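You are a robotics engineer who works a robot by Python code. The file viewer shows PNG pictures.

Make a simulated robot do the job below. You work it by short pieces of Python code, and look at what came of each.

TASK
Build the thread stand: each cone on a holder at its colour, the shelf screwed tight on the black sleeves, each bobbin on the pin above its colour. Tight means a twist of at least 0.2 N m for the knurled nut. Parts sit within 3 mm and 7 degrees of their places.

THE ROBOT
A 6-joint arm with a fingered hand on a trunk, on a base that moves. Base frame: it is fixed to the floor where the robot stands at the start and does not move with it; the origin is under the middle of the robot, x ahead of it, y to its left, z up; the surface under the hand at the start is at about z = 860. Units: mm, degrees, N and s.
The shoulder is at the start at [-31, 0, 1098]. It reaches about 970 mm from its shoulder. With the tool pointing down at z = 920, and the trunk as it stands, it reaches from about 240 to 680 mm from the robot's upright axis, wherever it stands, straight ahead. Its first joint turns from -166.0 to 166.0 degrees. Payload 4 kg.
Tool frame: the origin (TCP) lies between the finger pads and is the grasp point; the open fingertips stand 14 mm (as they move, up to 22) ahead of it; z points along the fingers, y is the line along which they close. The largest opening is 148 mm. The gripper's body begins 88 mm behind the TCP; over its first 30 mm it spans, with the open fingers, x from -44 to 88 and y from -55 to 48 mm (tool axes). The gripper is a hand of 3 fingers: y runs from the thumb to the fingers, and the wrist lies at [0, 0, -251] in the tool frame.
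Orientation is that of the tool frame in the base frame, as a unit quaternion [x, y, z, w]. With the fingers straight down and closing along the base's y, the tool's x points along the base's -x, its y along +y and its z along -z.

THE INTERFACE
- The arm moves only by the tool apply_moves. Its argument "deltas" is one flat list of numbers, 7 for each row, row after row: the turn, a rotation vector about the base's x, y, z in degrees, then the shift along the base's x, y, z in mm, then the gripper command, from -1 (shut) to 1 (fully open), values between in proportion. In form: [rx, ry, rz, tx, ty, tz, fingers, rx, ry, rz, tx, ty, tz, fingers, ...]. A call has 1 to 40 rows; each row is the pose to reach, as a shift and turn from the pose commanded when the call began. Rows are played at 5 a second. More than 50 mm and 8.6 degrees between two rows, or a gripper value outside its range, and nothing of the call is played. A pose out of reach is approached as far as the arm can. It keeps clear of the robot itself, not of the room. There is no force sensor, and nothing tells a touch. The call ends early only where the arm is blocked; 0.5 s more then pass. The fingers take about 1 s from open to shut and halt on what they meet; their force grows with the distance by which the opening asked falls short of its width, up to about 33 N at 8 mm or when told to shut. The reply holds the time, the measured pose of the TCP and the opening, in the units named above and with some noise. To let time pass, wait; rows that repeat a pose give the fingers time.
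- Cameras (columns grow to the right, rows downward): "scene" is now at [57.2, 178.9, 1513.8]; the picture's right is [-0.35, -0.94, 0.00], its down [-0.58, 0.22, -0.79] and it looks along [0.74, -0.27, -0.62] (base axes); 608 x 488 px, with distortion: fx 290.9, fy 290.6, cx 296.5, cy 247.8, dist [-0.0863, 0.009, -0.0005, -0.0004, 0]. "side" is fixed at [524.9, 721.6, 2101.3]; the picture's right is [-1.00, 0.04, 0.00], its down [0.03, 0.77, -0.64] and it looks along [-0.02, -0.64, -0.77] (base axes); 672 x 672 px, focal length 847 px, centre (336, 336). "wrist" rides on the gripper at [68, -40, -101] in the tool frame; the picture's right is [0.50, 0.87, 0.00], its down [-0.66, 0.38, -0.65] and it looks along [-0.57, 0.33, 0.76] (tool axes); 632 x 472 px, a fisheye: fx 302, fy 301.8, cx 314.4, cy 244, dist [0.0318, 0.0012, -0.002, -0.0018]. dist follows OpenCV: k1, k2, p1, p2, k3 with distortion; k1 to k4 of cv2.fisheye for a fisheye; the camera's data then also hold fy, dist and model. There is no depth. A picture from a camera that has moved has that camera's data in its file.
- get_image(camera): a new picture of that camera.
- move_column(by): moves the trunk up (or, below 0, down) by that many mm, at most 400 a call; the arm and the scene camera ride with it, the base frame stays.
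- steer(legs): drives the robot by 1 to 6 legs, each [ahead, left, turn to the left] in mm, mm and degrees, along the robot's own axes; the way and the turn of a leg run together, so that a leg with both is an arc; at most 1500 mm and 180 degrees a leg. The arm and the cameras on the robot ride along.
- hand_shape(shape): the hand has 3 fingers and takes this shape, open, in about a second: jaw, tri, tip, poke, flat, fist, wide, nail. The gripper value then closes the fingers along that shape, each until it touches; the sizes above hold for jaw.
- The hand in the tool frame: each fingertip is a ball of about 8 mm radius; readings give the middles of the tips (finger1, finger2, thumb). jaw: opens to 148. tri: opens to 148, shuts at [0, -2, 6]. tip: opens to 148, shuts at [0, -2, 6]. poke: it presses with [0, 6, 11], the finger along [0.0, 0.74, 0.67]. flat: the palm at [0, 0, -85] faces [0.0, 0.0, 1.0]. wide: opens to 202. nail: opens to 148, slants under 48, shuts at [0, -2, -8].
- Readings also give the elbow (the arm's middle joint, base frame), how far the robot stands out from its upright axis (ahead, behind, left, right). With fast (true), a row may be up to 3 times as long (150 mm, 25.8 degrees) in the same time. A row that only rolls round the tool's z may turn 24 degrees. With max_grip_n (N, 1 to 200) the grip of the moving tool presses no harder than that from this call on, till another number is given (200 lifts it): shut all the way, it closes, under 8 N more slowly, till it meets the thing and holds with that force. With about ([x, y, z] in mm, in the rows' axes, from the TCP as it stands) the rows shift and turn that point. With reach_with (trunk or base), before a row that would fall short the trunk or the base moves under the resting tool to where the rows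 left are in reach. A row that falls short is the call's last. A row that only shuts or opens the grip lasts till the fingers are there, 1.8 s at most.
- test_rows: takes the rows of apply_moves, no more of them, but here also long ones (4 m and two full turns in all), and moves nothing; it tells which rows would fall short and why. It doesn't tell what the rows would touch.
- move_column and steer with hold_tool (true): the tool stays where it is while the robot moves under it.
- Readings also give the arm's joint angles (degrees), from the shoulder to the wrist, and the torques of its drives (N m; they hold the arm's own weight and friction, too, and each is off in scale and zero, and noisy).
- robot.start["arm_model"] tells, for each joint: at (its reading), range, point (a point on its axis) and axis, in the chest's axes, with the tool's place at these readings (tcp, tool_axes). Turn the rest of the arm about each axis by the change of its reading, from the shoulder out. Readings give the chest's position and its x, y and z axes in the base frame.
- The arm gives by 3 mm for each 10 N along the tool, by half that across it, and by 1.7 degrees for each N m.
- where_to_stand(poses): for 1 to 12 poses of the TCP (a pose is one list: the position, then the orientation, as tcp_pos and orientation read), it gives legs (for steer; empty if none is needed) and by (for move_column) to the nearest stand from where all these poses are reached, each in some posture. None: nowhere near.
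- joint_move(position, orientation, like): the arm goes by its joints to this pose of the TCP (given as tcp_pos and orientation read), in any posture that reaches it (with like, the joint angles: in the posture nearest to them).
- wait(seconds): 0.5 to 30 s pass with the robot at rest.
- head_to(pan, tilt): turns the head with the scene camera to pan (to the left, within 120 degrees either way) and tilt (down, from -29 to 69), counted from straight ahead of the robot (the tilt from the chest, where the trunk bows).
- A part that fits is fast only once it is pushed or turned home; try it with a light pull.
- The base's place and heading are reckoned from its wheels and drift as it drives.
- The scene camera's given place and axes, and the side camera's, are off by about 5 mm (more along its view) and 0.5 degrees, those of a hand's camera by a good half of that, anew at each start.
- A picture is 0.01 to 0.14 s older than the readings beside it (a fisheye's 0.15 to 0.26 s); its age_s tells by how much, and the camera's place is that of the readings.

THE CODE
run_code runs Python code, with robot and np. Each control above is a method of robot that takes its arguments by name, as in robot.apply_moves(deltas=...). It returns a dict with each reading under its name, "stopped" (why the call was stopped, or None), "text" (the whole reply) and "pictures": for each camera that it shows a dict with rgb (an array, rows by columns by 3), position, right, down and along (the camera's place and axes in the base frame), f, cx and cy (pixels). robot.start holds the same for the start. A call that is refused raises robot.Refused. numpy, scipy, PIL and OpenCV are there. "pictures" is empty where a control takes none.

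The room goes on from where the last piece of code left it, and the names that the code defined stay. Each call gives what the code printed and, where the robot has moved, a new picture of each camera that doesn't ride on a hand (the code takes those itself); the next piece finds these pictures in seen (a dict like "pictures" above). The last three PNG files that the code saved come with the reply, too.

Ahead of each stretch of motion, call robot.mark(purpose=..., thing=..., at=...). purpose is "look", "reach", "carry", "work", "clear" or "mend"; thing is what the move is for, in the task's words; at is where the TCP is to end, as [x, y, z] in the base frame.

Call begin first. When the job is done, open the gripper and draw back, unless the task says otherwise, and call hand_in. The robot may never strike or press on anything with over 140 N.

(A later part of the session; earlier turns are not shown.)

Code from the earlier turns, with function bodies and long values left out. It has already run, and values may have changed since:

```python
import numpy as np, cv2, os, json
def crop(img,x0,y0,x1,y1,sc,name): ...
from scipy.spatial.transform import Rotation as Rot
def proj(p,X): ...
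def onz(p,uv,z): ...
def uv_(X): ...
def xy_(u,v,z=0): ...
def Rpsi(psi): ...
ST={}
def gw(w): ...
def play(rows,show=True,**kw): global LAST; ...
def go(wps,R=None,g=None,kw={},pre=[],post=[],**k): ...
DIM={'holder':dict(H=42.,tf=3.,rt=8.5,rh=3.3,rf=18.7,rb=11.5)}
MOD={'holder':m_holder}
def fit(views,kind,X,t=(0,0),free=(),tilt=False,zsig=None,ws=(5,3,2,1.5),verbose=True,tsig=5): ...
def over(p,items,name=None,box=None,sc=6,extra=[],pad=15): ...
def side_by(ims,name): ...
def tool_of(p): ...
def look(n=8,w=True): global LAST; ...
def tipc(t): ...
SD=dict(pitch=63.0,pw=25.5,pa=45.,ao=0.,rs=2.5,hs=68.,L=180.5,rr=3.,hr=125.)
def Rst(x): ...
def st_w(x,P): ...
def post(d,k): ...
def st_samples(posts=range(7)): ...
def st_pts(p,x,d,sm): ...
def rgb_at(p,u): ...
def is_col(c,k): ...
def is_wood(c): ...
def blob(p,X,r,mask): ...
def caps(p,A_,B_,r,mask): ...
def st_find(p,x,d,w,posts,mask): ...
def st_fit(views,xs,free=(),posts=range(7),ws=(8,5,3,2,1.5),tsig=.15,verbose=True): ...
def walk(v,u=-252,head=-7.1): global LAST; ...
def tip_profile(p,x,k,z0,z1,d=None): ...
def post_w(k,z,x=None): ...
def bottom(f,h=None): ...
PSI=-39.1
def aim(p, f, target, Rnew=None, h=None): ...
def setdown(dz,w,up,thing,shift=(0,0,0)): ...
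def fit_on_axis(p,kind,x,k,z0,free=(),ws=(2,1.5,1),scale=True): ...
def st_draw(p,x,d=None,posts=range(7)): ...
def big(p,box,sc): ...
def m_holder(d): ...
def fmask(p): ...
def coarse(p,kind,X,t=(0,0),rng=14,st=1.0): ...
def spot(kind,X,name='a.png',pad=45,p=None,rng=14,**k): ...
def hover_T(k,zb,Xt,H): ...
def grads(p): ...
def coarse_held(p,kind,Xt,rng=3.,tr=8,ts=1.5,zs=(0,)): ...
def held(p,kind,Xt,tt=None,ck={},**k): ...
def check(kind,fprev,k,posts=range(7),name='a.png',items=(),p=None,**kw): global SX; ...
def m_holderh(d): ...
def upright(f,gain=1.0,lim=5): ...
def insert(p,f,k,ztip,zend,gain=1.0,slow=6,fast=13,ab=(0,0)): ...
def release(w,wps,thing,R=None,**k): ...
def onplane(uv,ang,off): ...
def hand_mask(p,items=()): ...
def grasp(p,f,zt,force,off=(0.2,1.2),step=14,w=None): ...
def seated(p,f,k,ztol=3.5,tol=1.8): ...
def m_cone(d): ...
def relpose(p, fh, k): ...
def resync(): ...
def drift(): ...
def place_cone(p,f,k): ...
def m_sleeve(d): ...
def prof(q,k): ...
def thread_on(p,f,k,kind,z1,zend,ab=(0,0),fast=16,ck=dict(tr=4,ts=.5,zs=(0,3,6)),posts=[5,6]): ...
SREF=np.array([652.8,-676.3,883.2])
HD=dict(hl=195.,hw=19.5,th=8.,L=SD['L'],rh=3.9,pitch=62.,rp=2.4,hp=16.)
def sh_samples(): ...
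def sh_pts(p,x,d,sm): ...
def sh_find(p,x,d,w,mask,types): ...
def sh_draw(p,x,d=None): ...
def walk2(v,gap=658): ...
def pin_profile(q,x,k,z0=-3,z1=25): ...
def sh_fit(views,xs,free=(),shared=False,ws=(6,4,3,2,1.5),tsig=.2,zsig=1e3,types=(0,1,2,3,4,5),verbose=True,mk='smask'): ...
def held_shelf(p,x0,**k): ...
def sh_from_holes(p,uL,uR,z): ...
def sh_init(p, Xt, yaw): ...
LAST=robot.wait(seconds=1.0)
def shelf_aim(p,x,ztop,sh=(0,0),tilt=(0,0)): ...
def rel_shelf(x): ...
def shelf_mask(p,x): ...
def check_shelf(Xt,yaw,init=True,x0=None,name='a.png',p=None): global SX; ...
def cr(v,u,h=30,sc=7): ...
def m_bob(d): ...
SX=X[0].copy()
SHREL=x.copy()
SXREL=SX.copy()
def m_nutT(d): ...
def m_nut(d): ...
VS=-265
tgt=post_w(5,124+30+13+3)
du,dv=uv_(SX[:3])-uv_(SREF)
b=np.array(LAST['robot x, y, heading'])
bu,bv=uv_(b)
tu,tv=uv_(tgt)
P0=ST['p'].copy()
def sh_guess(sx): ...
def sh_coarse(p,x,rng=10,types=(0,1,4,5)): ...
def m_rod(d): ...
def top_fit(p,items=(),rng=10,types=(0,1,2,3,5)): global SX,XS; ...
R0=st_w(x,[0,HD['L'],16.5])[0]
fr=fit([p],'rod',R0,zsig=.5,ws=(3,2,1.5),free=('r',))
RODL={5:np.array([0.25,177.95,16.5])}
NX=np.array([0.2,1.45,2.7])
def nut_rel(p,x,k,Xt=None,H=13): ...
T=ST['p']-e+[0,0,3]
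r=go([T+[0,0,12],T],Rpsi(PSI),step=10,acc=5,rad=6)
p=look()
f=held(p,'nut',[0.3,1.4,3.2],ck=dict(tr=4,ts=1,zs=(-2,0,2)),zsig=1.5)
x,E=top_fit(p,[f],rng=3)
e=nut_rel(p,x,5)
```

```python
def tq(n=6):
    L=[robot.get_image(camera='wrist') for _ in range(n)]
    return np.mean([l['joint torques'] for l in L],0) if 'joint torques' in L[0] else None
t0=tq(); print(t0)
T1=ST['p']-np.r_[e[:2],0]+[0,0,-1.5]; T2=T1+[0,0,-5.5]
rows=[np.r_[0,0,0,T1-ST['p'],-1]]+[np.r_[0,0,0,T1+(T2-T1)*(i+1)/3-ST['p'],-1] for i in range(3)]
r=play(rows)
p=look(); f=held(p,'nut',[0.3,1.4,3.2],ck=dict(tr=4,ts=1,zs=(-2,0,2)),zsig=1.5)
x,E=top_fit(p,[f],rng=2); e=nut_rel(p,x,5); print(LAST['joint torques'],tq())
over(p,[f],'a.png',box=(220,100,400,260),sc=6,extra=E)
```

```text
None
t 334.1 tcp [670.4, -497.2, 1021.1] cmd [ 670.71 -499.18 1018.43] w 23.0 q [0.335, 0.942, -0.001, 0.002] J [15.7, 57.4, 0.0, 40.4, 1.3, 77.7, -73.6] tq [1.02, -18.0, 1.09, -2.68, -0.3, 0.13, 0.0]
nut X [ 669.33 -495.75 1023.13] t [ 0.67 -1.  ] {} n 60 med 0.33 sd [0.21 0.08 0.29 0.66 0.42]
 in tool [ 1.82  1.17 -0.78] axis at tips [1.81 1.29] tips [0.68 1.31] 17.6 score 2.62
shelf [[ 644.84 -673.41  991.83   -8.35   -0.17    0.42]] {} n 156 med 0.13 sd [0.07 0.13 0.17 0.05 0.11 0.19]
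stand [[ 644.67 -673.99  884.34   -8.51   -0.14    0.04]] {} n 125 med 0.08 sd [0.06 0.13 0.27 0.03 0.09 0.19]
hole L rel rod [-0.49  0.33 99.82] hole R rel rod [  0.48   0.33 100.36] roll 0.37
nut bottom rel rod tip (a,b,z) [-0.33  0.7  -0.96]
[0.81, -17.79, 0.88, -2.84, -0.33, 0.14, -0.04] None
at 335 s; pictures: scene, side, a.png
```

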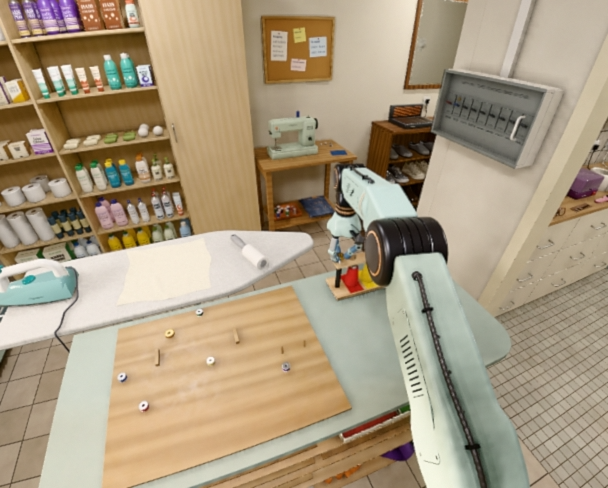

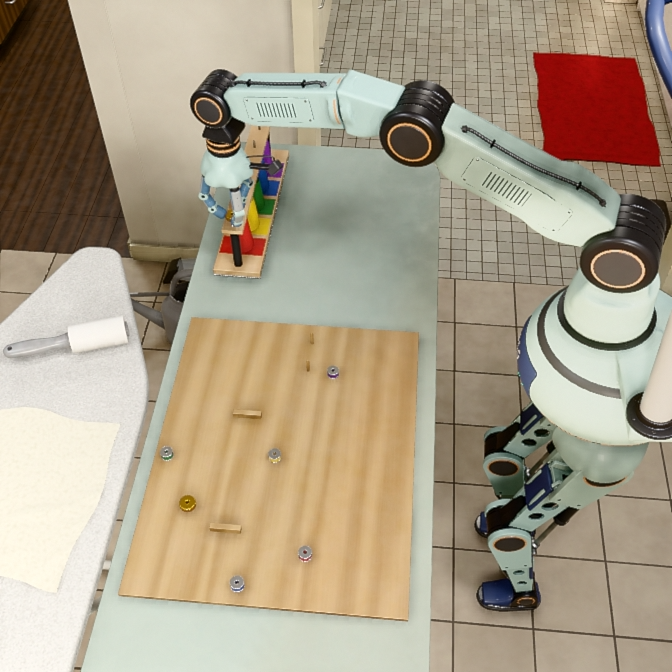

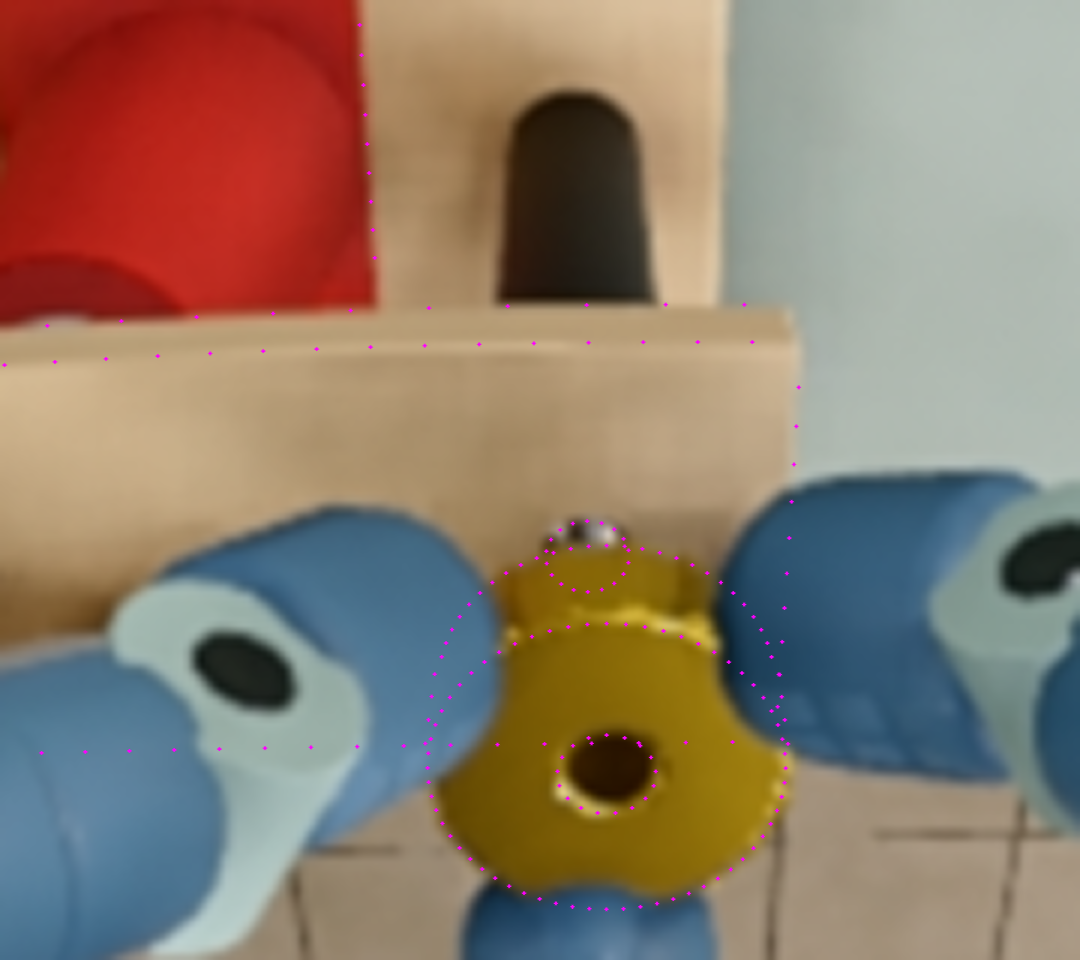

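```python
CEN=np.array([0.3,1.35,0])
def ramp(total,vmax=24,a=8):
    total=abs(total); n=1
    while True:
        v=np.minimum(np.minimum(np.arange(1,n+1),np.arange(n,0,-1))*a,vmax)
        if v.sum()>=total: break
        n+=1
    return np.cumsum(v)*total/v.sum()
def turn_rows(segs):
    # segs: list of (angle about base z, shift of the nut's axis, grip, vmax, a); rows turn about the grip's centre
    c0=ST['R'].apply(CEN); rows=[]; A=0.; S=np.zeros(3)
    for ang,sh,g,vm,a in segs:
        sh=np.array(sh,float)
        fr=ramp(ang,vm,a)/abs(ang) if abs(ang)>1e-6 else [1.]
        for f_ in fr:
            an=A+ang*f_; rows.append(np.r_[0,0,an,S+sh*f_+c0-Rot.from_euler('z',an,degrees=True).apply(c0),g])
        A+=ang; S=S+sh
    return rows
robot.mark(purpose='work',thing='knurled nut',at=[float(a) for a in ST['p']-[0,0,14]])
sh=Rst(SX)@np.array([0.25,-0.9,1.0])
rows=turn_rows([(-6,sh,-1,6,6),(-230,[0,0,-0.8],-1,16,6)])
print(len(rows))
r=play(rows,fast=True)
p=look(); crop(p['rgb'],0,0,632,472,2,'b.png'); print(LAST['joint torques'],LAST['tcp_pos'],p['T'])
f=held(p,'nut',[0.3,1.4,2.2],ck=dict(tr=4,ts=1,zs=(-2,0,2)),zsig=1.5)
x,E=top_fit(p,[f],rng=3); e=nut_rel(p,x,5)
over(p,[f],'a.png',box=(220,100,400,260),sc=6,extra=E)
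```

```text
18
t 338.6 tcp [671.6, -496.5, 1017.7] cmd [ 672.82 -498.69 1018.63] w 21.6 q [-0.674, 0.739, 0.0, 0.001] J [15.6, 58.0, 0.0, 39.4, 1.4, 78.0, 162.6] tq [0.23, -21.68, 0.72, -4.99, -0.14, 0.17, -0.01]
[0.19, -21.82, 0.86, -4.97, -0.13, 0.09, -0.02] [671.6, -496.5, 1017.6] [ 672.72 -497.19 1018.13]
nut X [ 671.02 -498.39 1016.68] t [ 0.03 -3.23] {} n 76 med 0.21 sd [0.11 0.2  0.29 0.46 0.44]
 in tool [1.35 1.59 1.44] axis at tips [1.33 1.37] tips [0.11 1.56] 17.9 score 3.58
shelf [[ 647.03 -674.15  994.64   -8.35   -0.15   -0.02]] {} n 62 med 0.12 sd [0.25 0.08 0.54 0.1  0.23 0.29]
stand [[ 645.8  -673.82  882.57   -8.57    0.01   -0.01]] {} n 31 med 0.05 sd [0.57 0.22 0.79 0.27 0.2  0.2 ]
hole L rel rod [  0.6   -0.15 104.18] hole R rel rod [  1.97  -0.14 105.16] roll -0.04
nut bottom rel rod tip (a,b,z) [-1.94  0.57 -8.25]
at 339 s; pictures: scene, side, b.png, a.png
```

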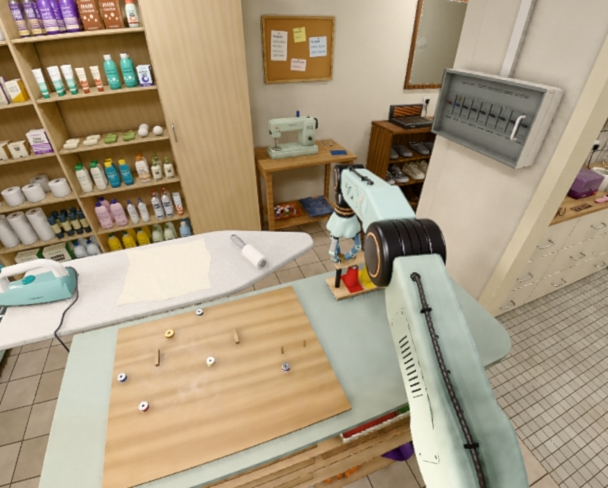

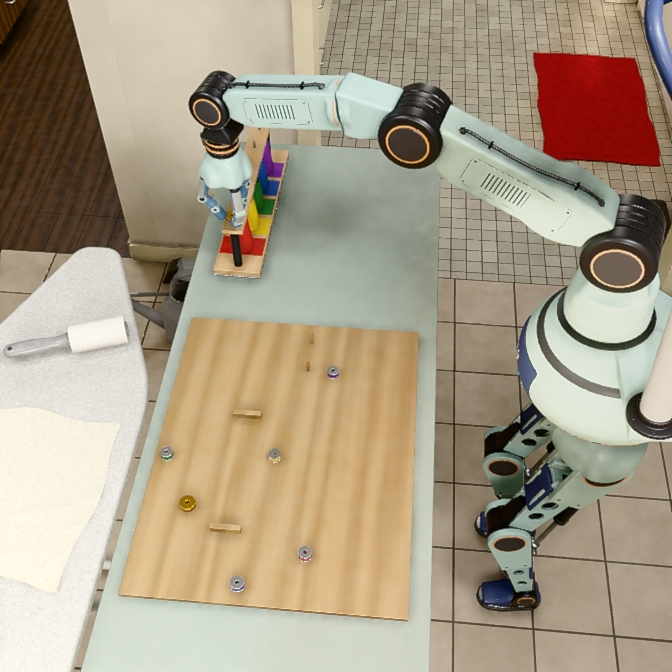

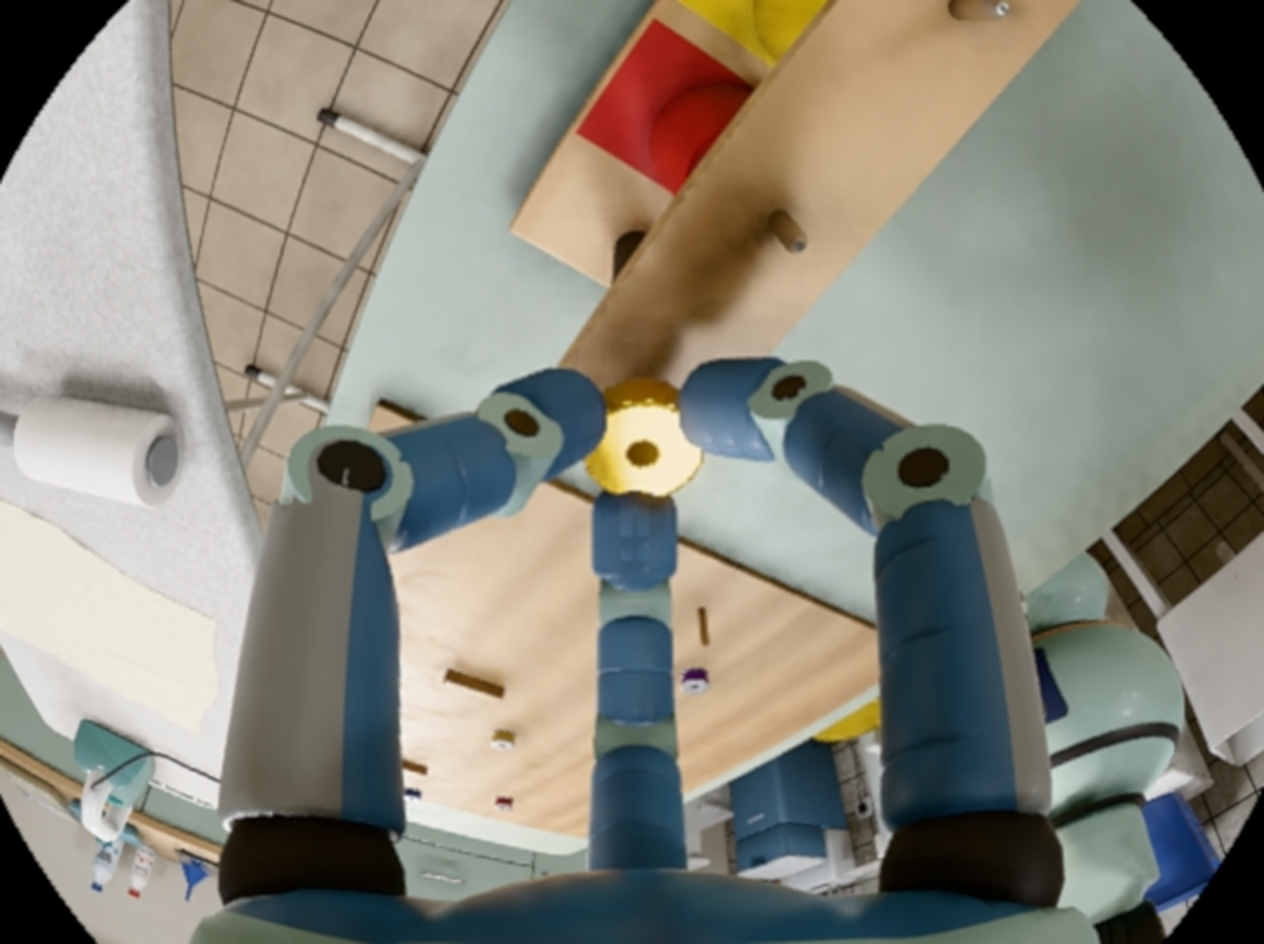

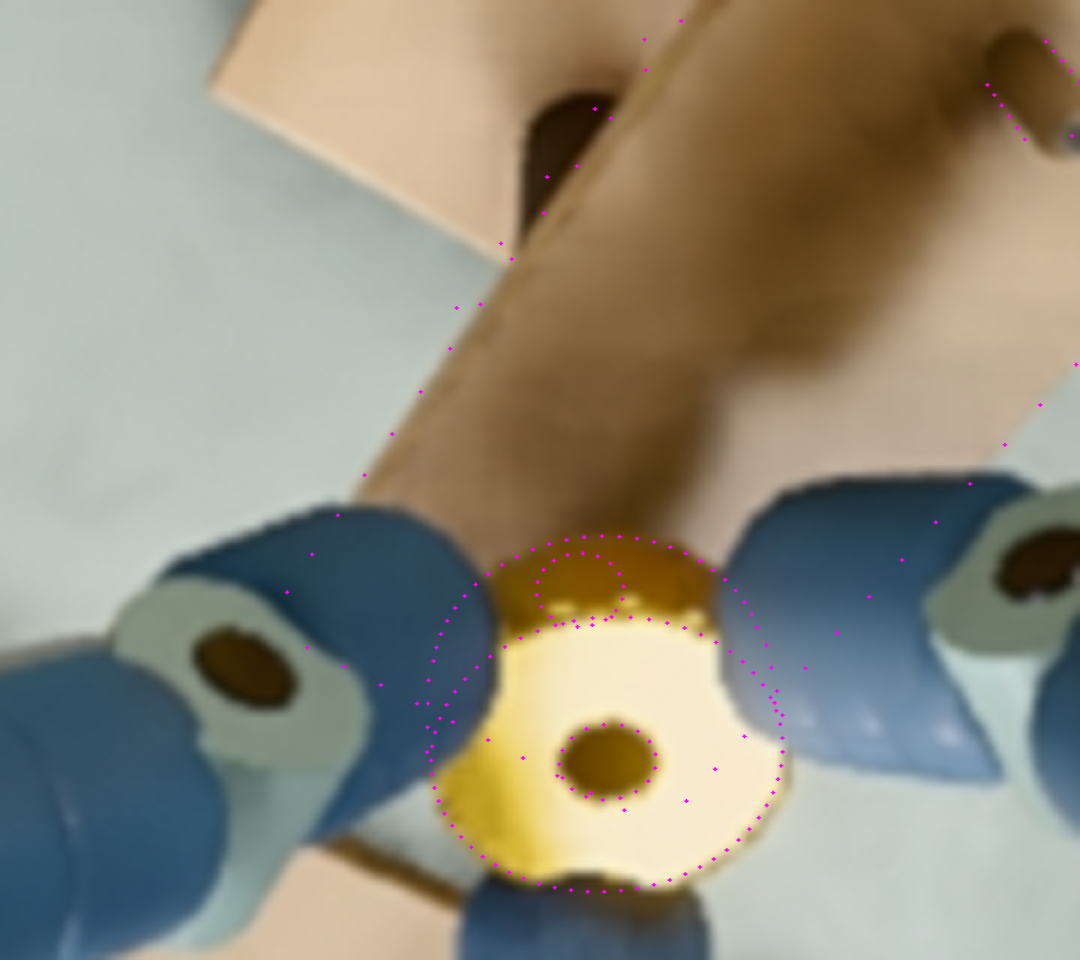

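```python
def nut_z(p,name='a.png',z0=2.5,**k):
    # nut's top in the tool frame, taking its axis to be at the grip's centre
    p['mask']=fmask(p); X=p['T']+p['Rt'].apply([CEN[0],CEN[1],z0])
    f=fit([p],'nut',coarse(p,'nut',X,rng=6,st=.5),zsig=.3,ws=(2.5,2,1.5),tilt=True,tsig=3,verbose=False)
    Xt=p['Rt'].inv().apply(f['X']-p['T']); c=p['Rt'].inv().apply(np.array(p['position'])-p['T']); d=Xt-c
    s=((CEN[:2]-c[:2])@d[:2])/(d[:2]@d[:2]); Q=c+s*d
    print('nut top in tool',Q,'tilt',f['t'],'-> top z (cmd frame)',round(float(ST['p'][2]-Q[2]),2))
    if name: over(p,[f],name,box=(220,100,400,260),sc=5)
    return Q,f
GO=gw(33)
rows=[np.r_[0,0,0,0,0,0,GO]]+turn_rows([(326,[0,0,0],GO,24,10)]); print(len(rows))
r=play(rows,fast=True)
p=look(); Q,f=nut_z(p); print(p['tips'],tipc(p['tips']))
x,E=top_fit(p,[f],rng=3); e=nut_rel(p,x,5,Q); over(p,[f],'b.png',box=(100,0,532,300),sc=3,extra=E)
```

```text
17
t 343.5 tcp [672.8, -497.8, 1018.8] cmd [ 672.68 -499.48 1018.63] w 32.6 q [-0.429, 0.903, -0.001, -0.002] J [15.6, 58.6, 0.0, 38.1, 1.1, 79.0, -163.3] tq [-0.03, -21.84, 0.93, -4.65, -0.13, -0.03, 0.04]
nut top in tool [0.25 1.27 9.98] tilt [5.34 1.74] -> top z (cmd frame) 1008.65
[[ 21.2  12.    5.6]
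 [-21.   12.1   6.1]
 [ -0.3 -24.2   5.7]] (array([0.07, 0.06]), np.float64(24.266813878895018), np.float64(5.8))
shelf [[ 645.45 -663.68  992.04   -8.49   -0.      0.34]] {} n 49 med 0.14 sd [0.17 0.39 0.56 0.08 0.26 0.24]
stand [[ 646.85 -660.14  886.06   -8.56   -0.04    0.01]] {} n 22 med 0.16 sd [10650.03 70831.33    45.43     0.48     0.2      0.2 ]
hole L rel rod [-1.1  -3.78 98.52] hole R rel rod [-0.71 -3.78 98.62] roll 0.33
nut bottom rel rod tip (a,b,z) [  0.82 -10.25 -11.07]
at 344 s; pictures: scene, side, a.png, b.png
```

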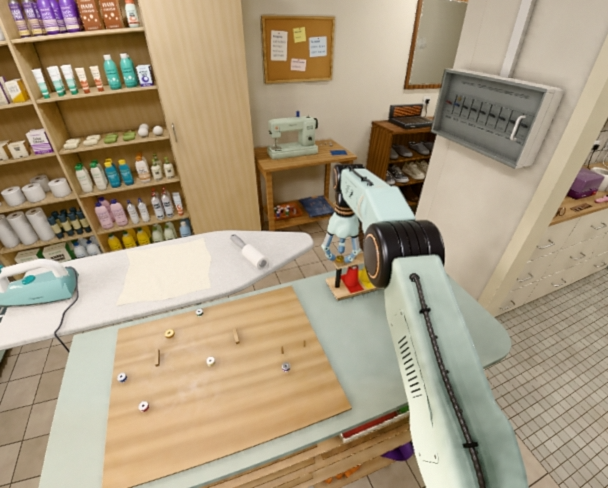

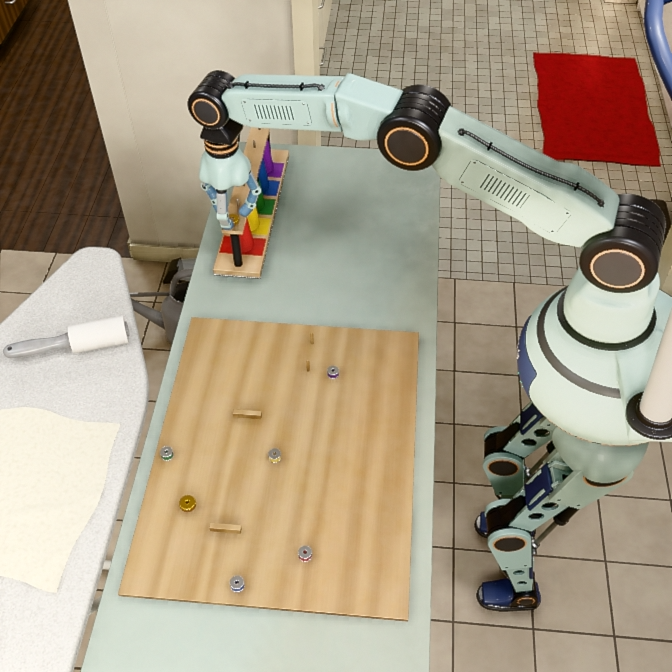

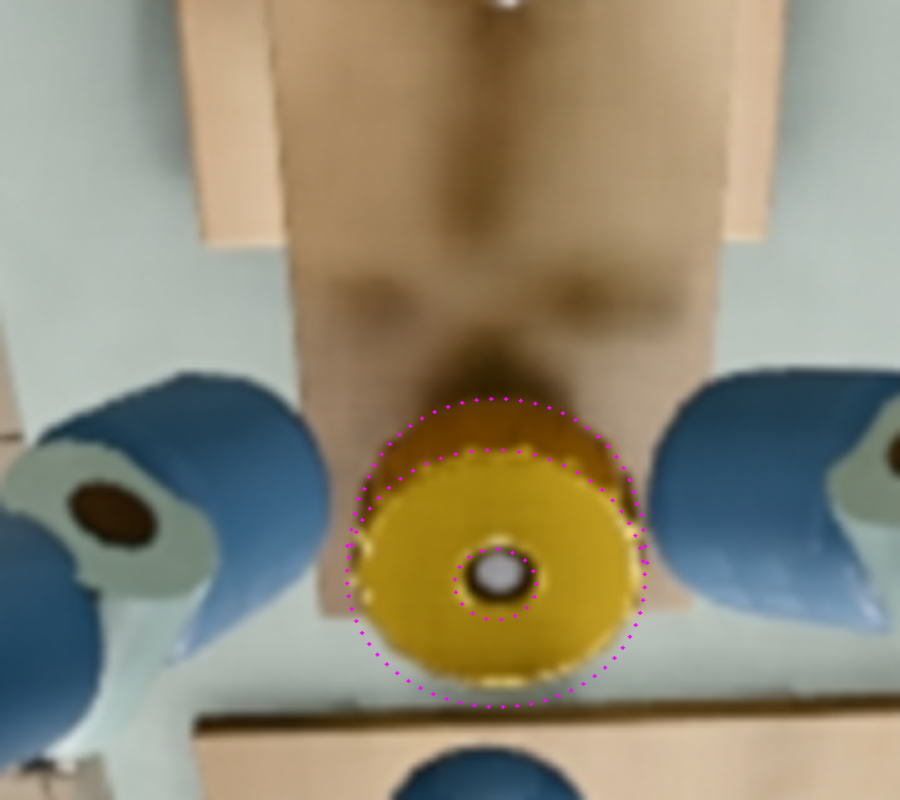

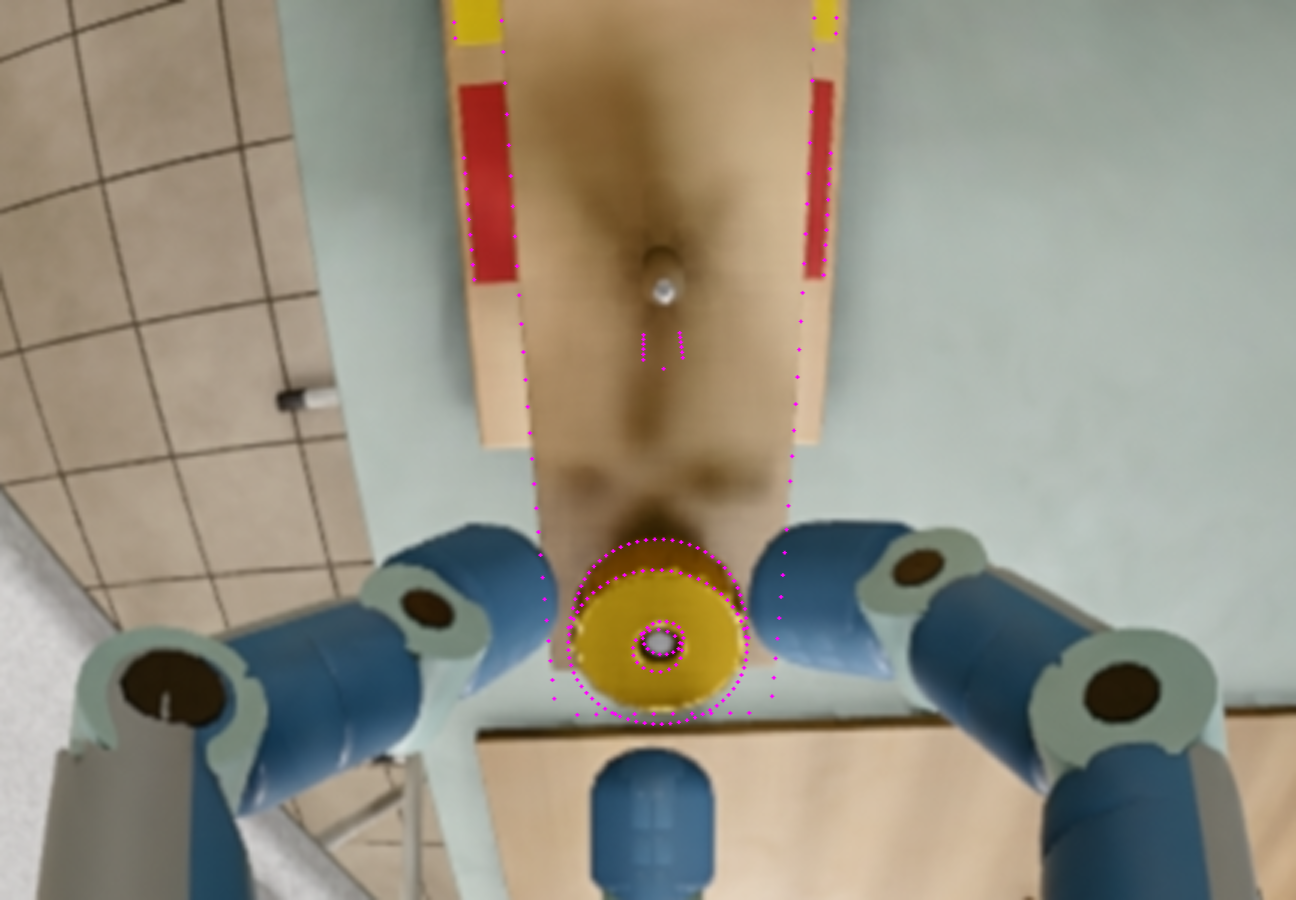

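```python
SX=np.array([645.3,-673.2,883.4,-8.47,0,0.])
def tool_pt(p,uv):
    c=p['Rt'].inv().apply(np.array(p['position'])-p['T']); X=np.ravel(onz(p,np.array(uv,float),p['T'][2]-10)); d=p['Rt'].inv().apply(X-p['T'])-c
    s=((CEN[:2]-c[:2])@d[:2])/(d[:2]@d[:2]); return c+s*d
def nut_z(p,name='a.png',z0=2.5,**k):
    p['mask']=fmask(p); z=z0
    for it in range(2):
        X=p['T']+p['Rt'].apply([CEN[0],CEN[1],z])
        f=fit([p],'nutv',coarse(p,'nutv',X,rng=4 if it==0 else 1,st=.5),zsig=.1,ws=(2,1.5),verbose=False)
        Xt=p['Rt'].inv().apply(f['X']-p['T']); c=p['Rt'].inv().apply(np.array(p['position'])-p['T']); d=Xt-c
        s=((CEN[:2]-c[:2])@d[:2])/(d[:2]@d[:2]); Q=c+s*d; z=Q[2]
    print('nut top in tool',Q,'-> top z (cmd frame)',round(float(ST['p'][2]-Q[2]),2))
    if name: over(p,[f],name,box=(220,100,400,260),sc=5)
    return Q,f
MOD['nutv']=m_nut; DIM['nutv']=dict(H=13.,Hk=10.5,ro=13.2,c=.3,rh=3.45)
Q,f=nut_z(p,z0=12,name='b.png'); PA0=p
rows=turn_rows([(0,[0,0,-6],GO,1,1),(0,[0,0,-6],GO,1,1),(0,[0,0,0],-1,1,1),(-326,[0,0,-0.9],-1,22,8)]); print(len(rows))
r=play(rows,fast=True,max_grip_n=8); print(r['fingertips'])
p=look(); Q,f=nut_z(p,z0=1); print(LAST['joint torques']); PA1=p
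```

```text
nut top in tool [ 0.47  1.62 11.1 ] -> top z (cmd frame) 1007.53
20
t 349.1 tcp [673.2, -498.1, 1005.4] cmd [ 672.82 -498.69 1005.73] w 21.1 q [-0.673, 0.74, 0.0, 0.002] J [15.7, 58.6, 0.0, 40.4, 1.6, 76.5, 162.7] tq [-2.29, -22.68, 0.88, -5.88, 0.38, 0.05, 0.02]
[[15.9, 9.7, 6.2], [-16.5, 9.4, 6.3], [0.7, -17.0, 6.8]]
nut top in tool [-0.23  0.45 -1.81] -> top z (cmd frame) 1007.54
[-1.01, -22.23, 0.9, -5.4, 0.23, -0.02, 0.02]
at 350 s; pictures: scene, side, b.png, a.png
```

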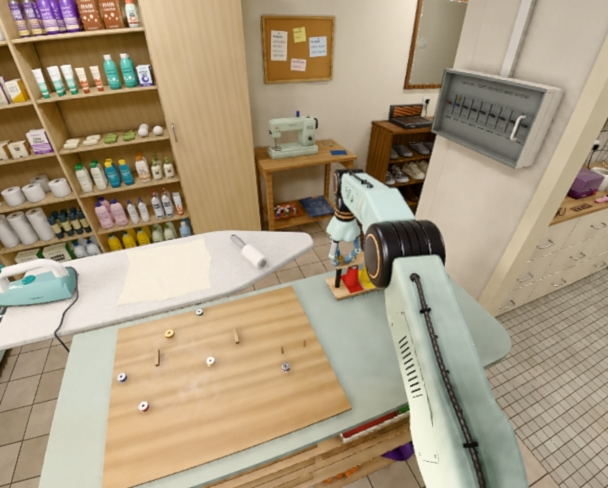

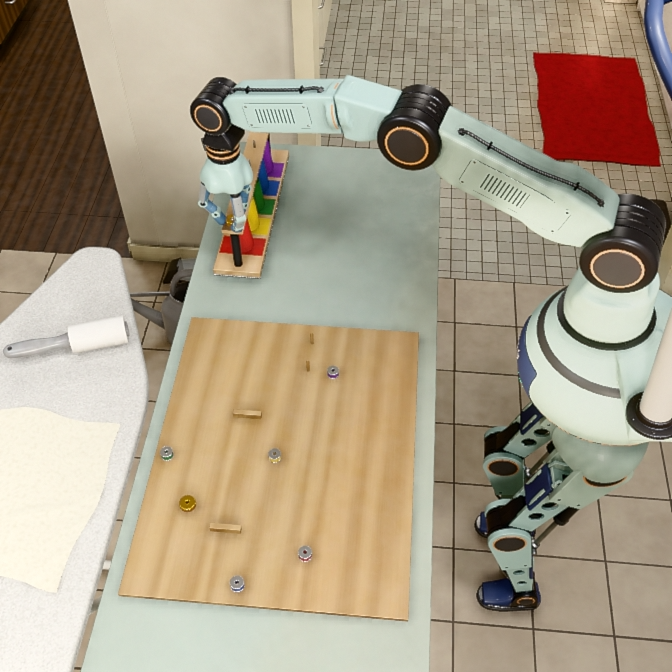

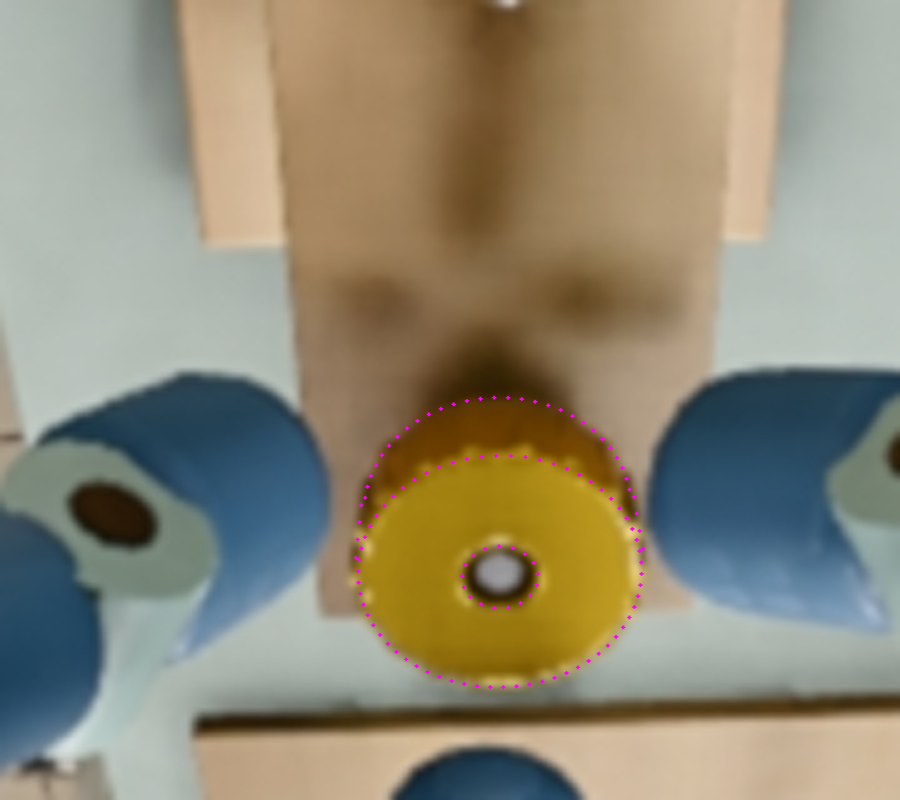

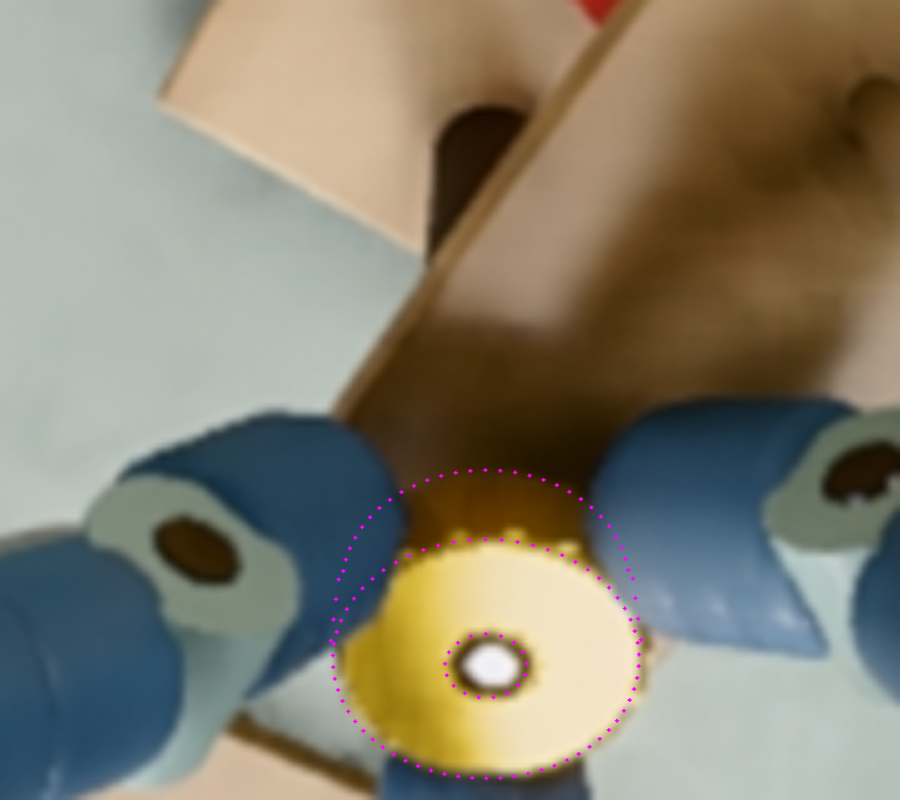

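```python
rows=[np.r_[0,0,0,0,0,0,GO]]+turn_rows([(326,[0,0,1.0],GO,24,10)])
r=play(rows,fast=True)
p=look(12); Q,f=nut_z(p,z0=0); PA2=p
def zoom(p,c,h=36,sc=9): 
    x0,y0=int(c[0]-h),int(c[1]-h); return big(p,(x0,y0,x0+2*h,y0+2*h),sc)
side_by([zoom(PA0,(320,210)),zoom(PA2,proj(p,f['X'][None])[0]-[0,4])],'b.png')
```

```text
t 354.0 tcp [673.1, -497.8, 1005.9] cmd [ 672.68 -499.48 1006.73] w 33.1 q [-0.43, 0.903, 0.0, -0.001] J [15.5, 58.9, 0.0, 39.7, 1.2, 77.0, -163.5] tq [0.68, -22.19, 0.96, -4.49, -0.09, -0.01, 0.05]
nut top in tool [0.51 1.69 0.27] -> top z (cmd frame) 1006.46
at 355 s; pictures: scene, side, a.png, b.png
```

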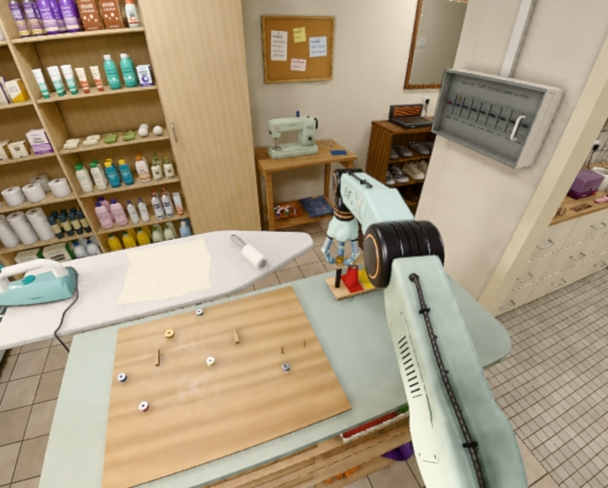

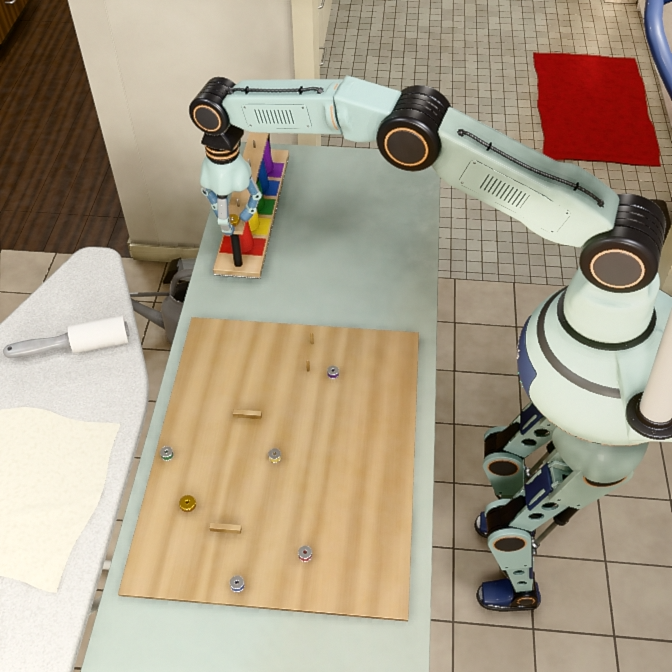

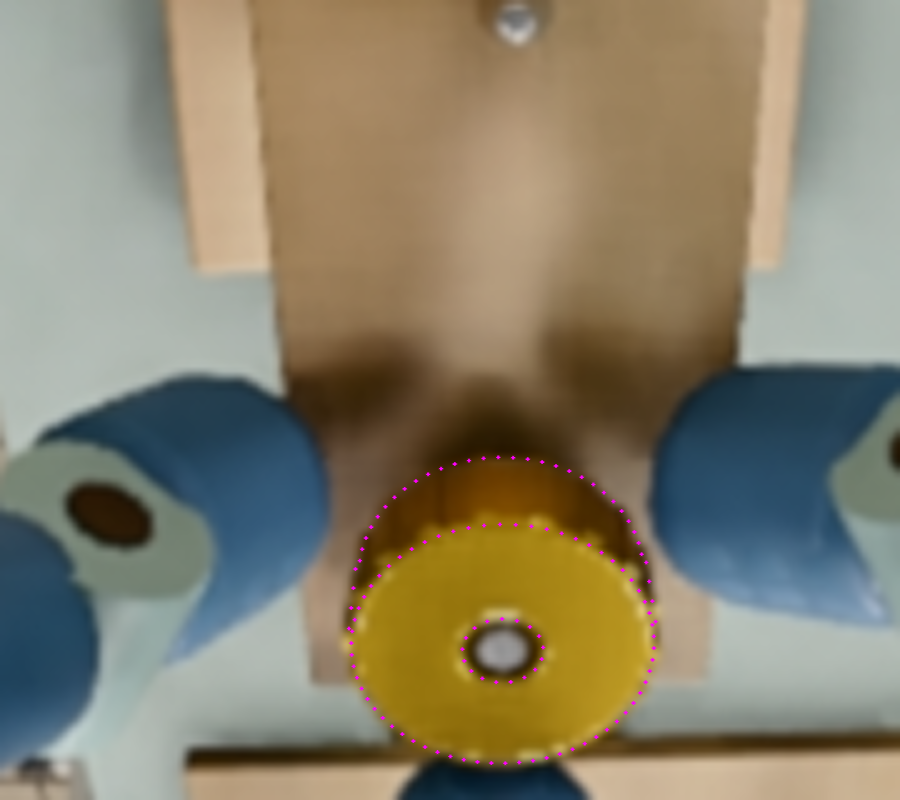

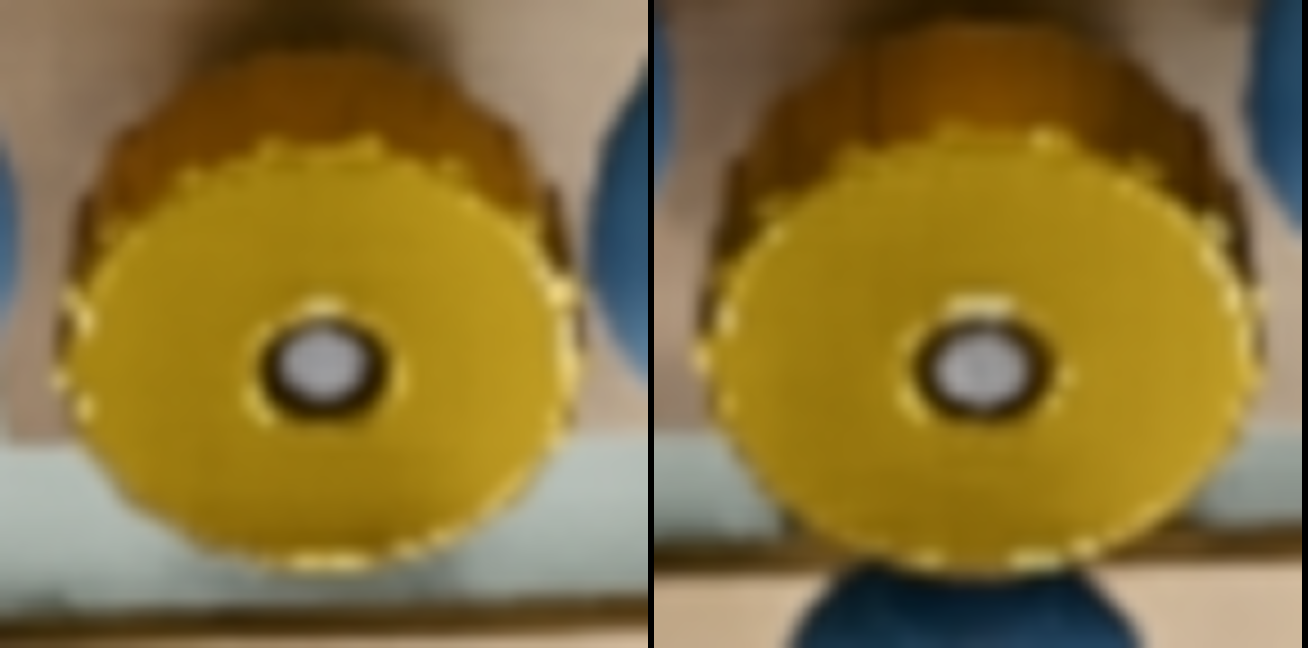

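```python
def tqs(n=3):
    global LAST
    return np.array(LAST['joint torques'])
rows=turn_rows([(0,[0,0,0],-1,1,1),(-326,[0,0,-1.0],-1,22,8)])
r=play(rows,fast=True,max_grip_n=8); print(r['fingertips'])
p=look(12); Q,f=nut_z(p,z0=0); print(LAST['joint torques']); PA3=p
side_by([zoom(PA1,(318,228)),zoom(PA3,proj(p,f['X'][None])[0]-[0,4])],'b.png')
```

```text
t 358.9 tcp [672.9, -497.3, 1005.3] cmd [ 672.82 -498.69 1005.73] w 20.4 q [-0.675, 0.738, 0.001, 0.003] J [15.7, 58.6, 0.0, 40.4, 1.6, 76.5, 162.3] tq [-0.71, -21.73, 0.72, -4.78, -0.02, 0.26, 0.01]
[[15.8, 9.3, 6.0], [-15.7, 9.0, 5.6], [0.3, -16.7, 5.4]]
nut top in tool [-0.02  0.82 -0.08] -> top z (cmd frame) 1005.81
[-0.63, -21.66, 0.78, -4.68, 0.1, 0.21, -0.01]
at 359 s; pictures: scene, side, a.png, b.png
```

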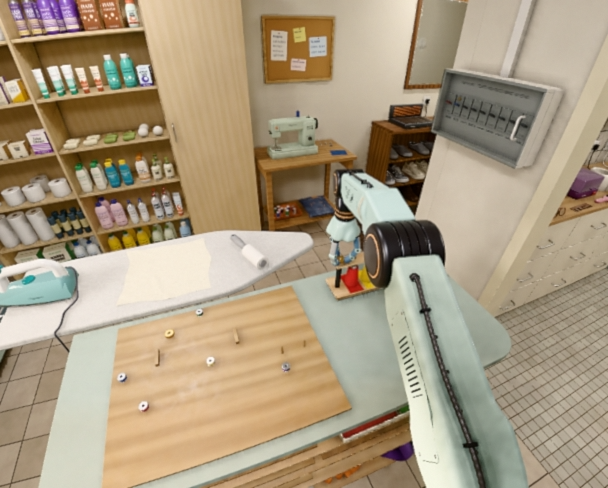

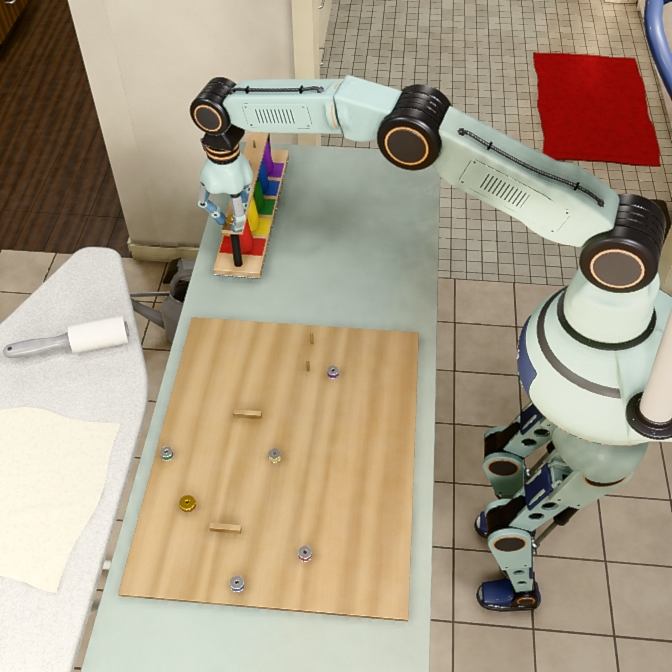

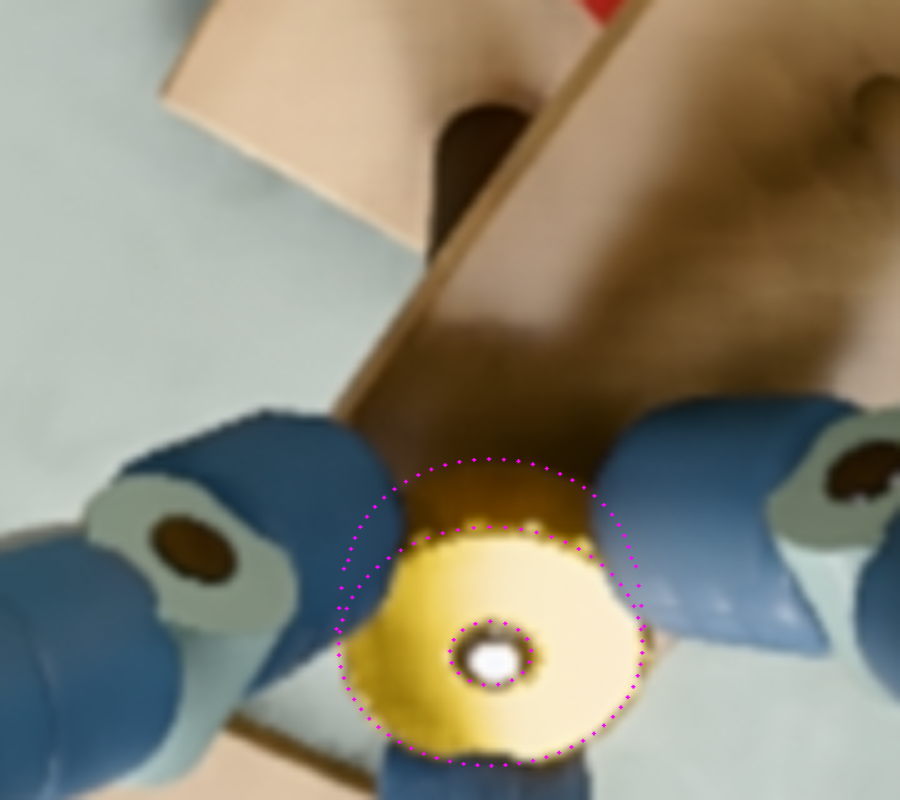

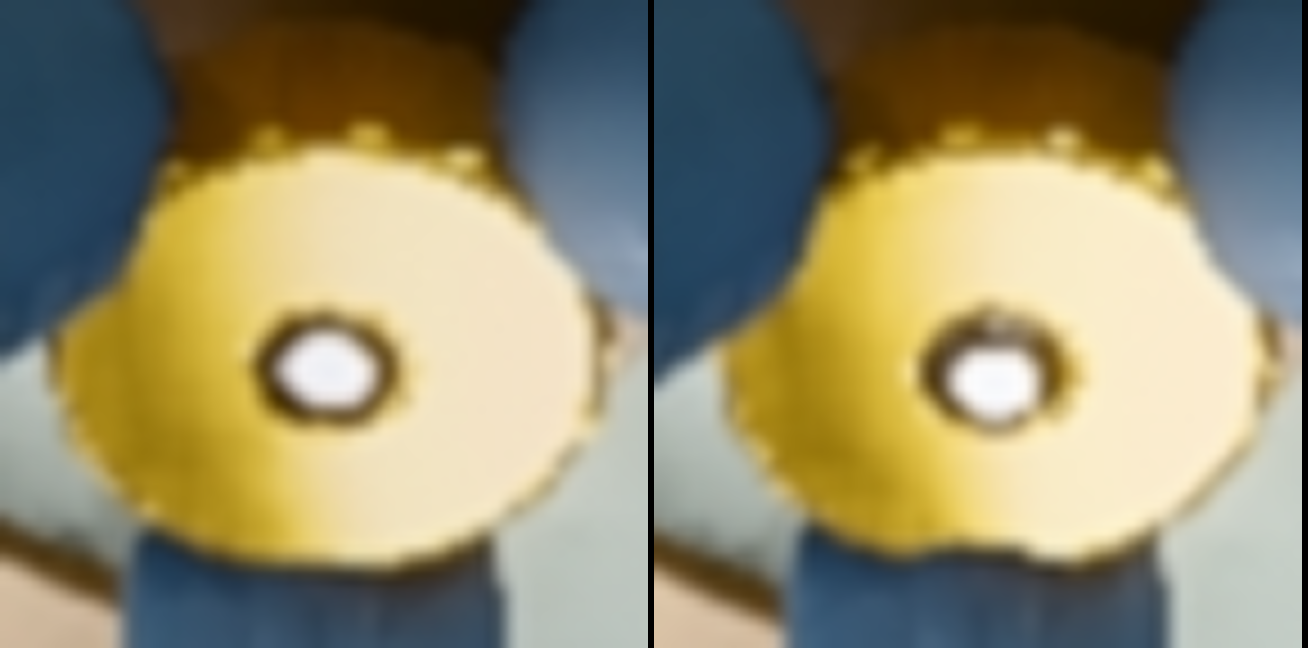

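```python
def stroke(back=326,fwd=326,up=0.3,dz=-0.9,force=8,name='b.png',vm=22):
    rows=[np.r_[0,0,0,0,0,0,GO]]+turn_rows([(back,[0,0,up],GO,24,10),(0,[0,0,0],-1,1,1),(-fwd,[0,0,dz],-1,vm,8)])
    r=play(rows,fast=True,max_grip_n=force); print(len(rows),r['fingertips'])
    p=look(12); Q,f=nut_z(p,z0=0); print(LAST['joint torques'],LAST['joint angles'])
    return p,f
p,f=stroke(); PA4=p
side_by([zoom(PA3,(318,226)),zoom(PA4,proj(p,f['X'][None])[0]-[0,4])],'b.png')
```

```text
t 368.9 tcp [673.0, -498.6, 1004.9] cmd [ 672.82 -498.69 1005.13] w 20.3 q [-0.676, 0.737, 0.002, 0.0] J [15.6, 58.8, 0.0, 40.1, 1.3, 76.8, 162.5] tq [-0.47, -23.02, 0.75, -4.89, 0.02, 0.47, 0.03]
35 [[15.2, 9.3, 6.2], [-15.7, 9.0, 5.6], [0.1, -18.1, 6.3]]
nut top in tool [ 0.35  1.43 -0.64] -> top z (cmd frame) 1005.76
[-0.41, -23.09, 0.82, -5.12, -0.05, 0.42, 0.04] [15.6, 58.8, 0.0, 40.2, 1.3, 76.8, 162.5]
at 369 s; pictures: scene, side, a.png, b.png
```

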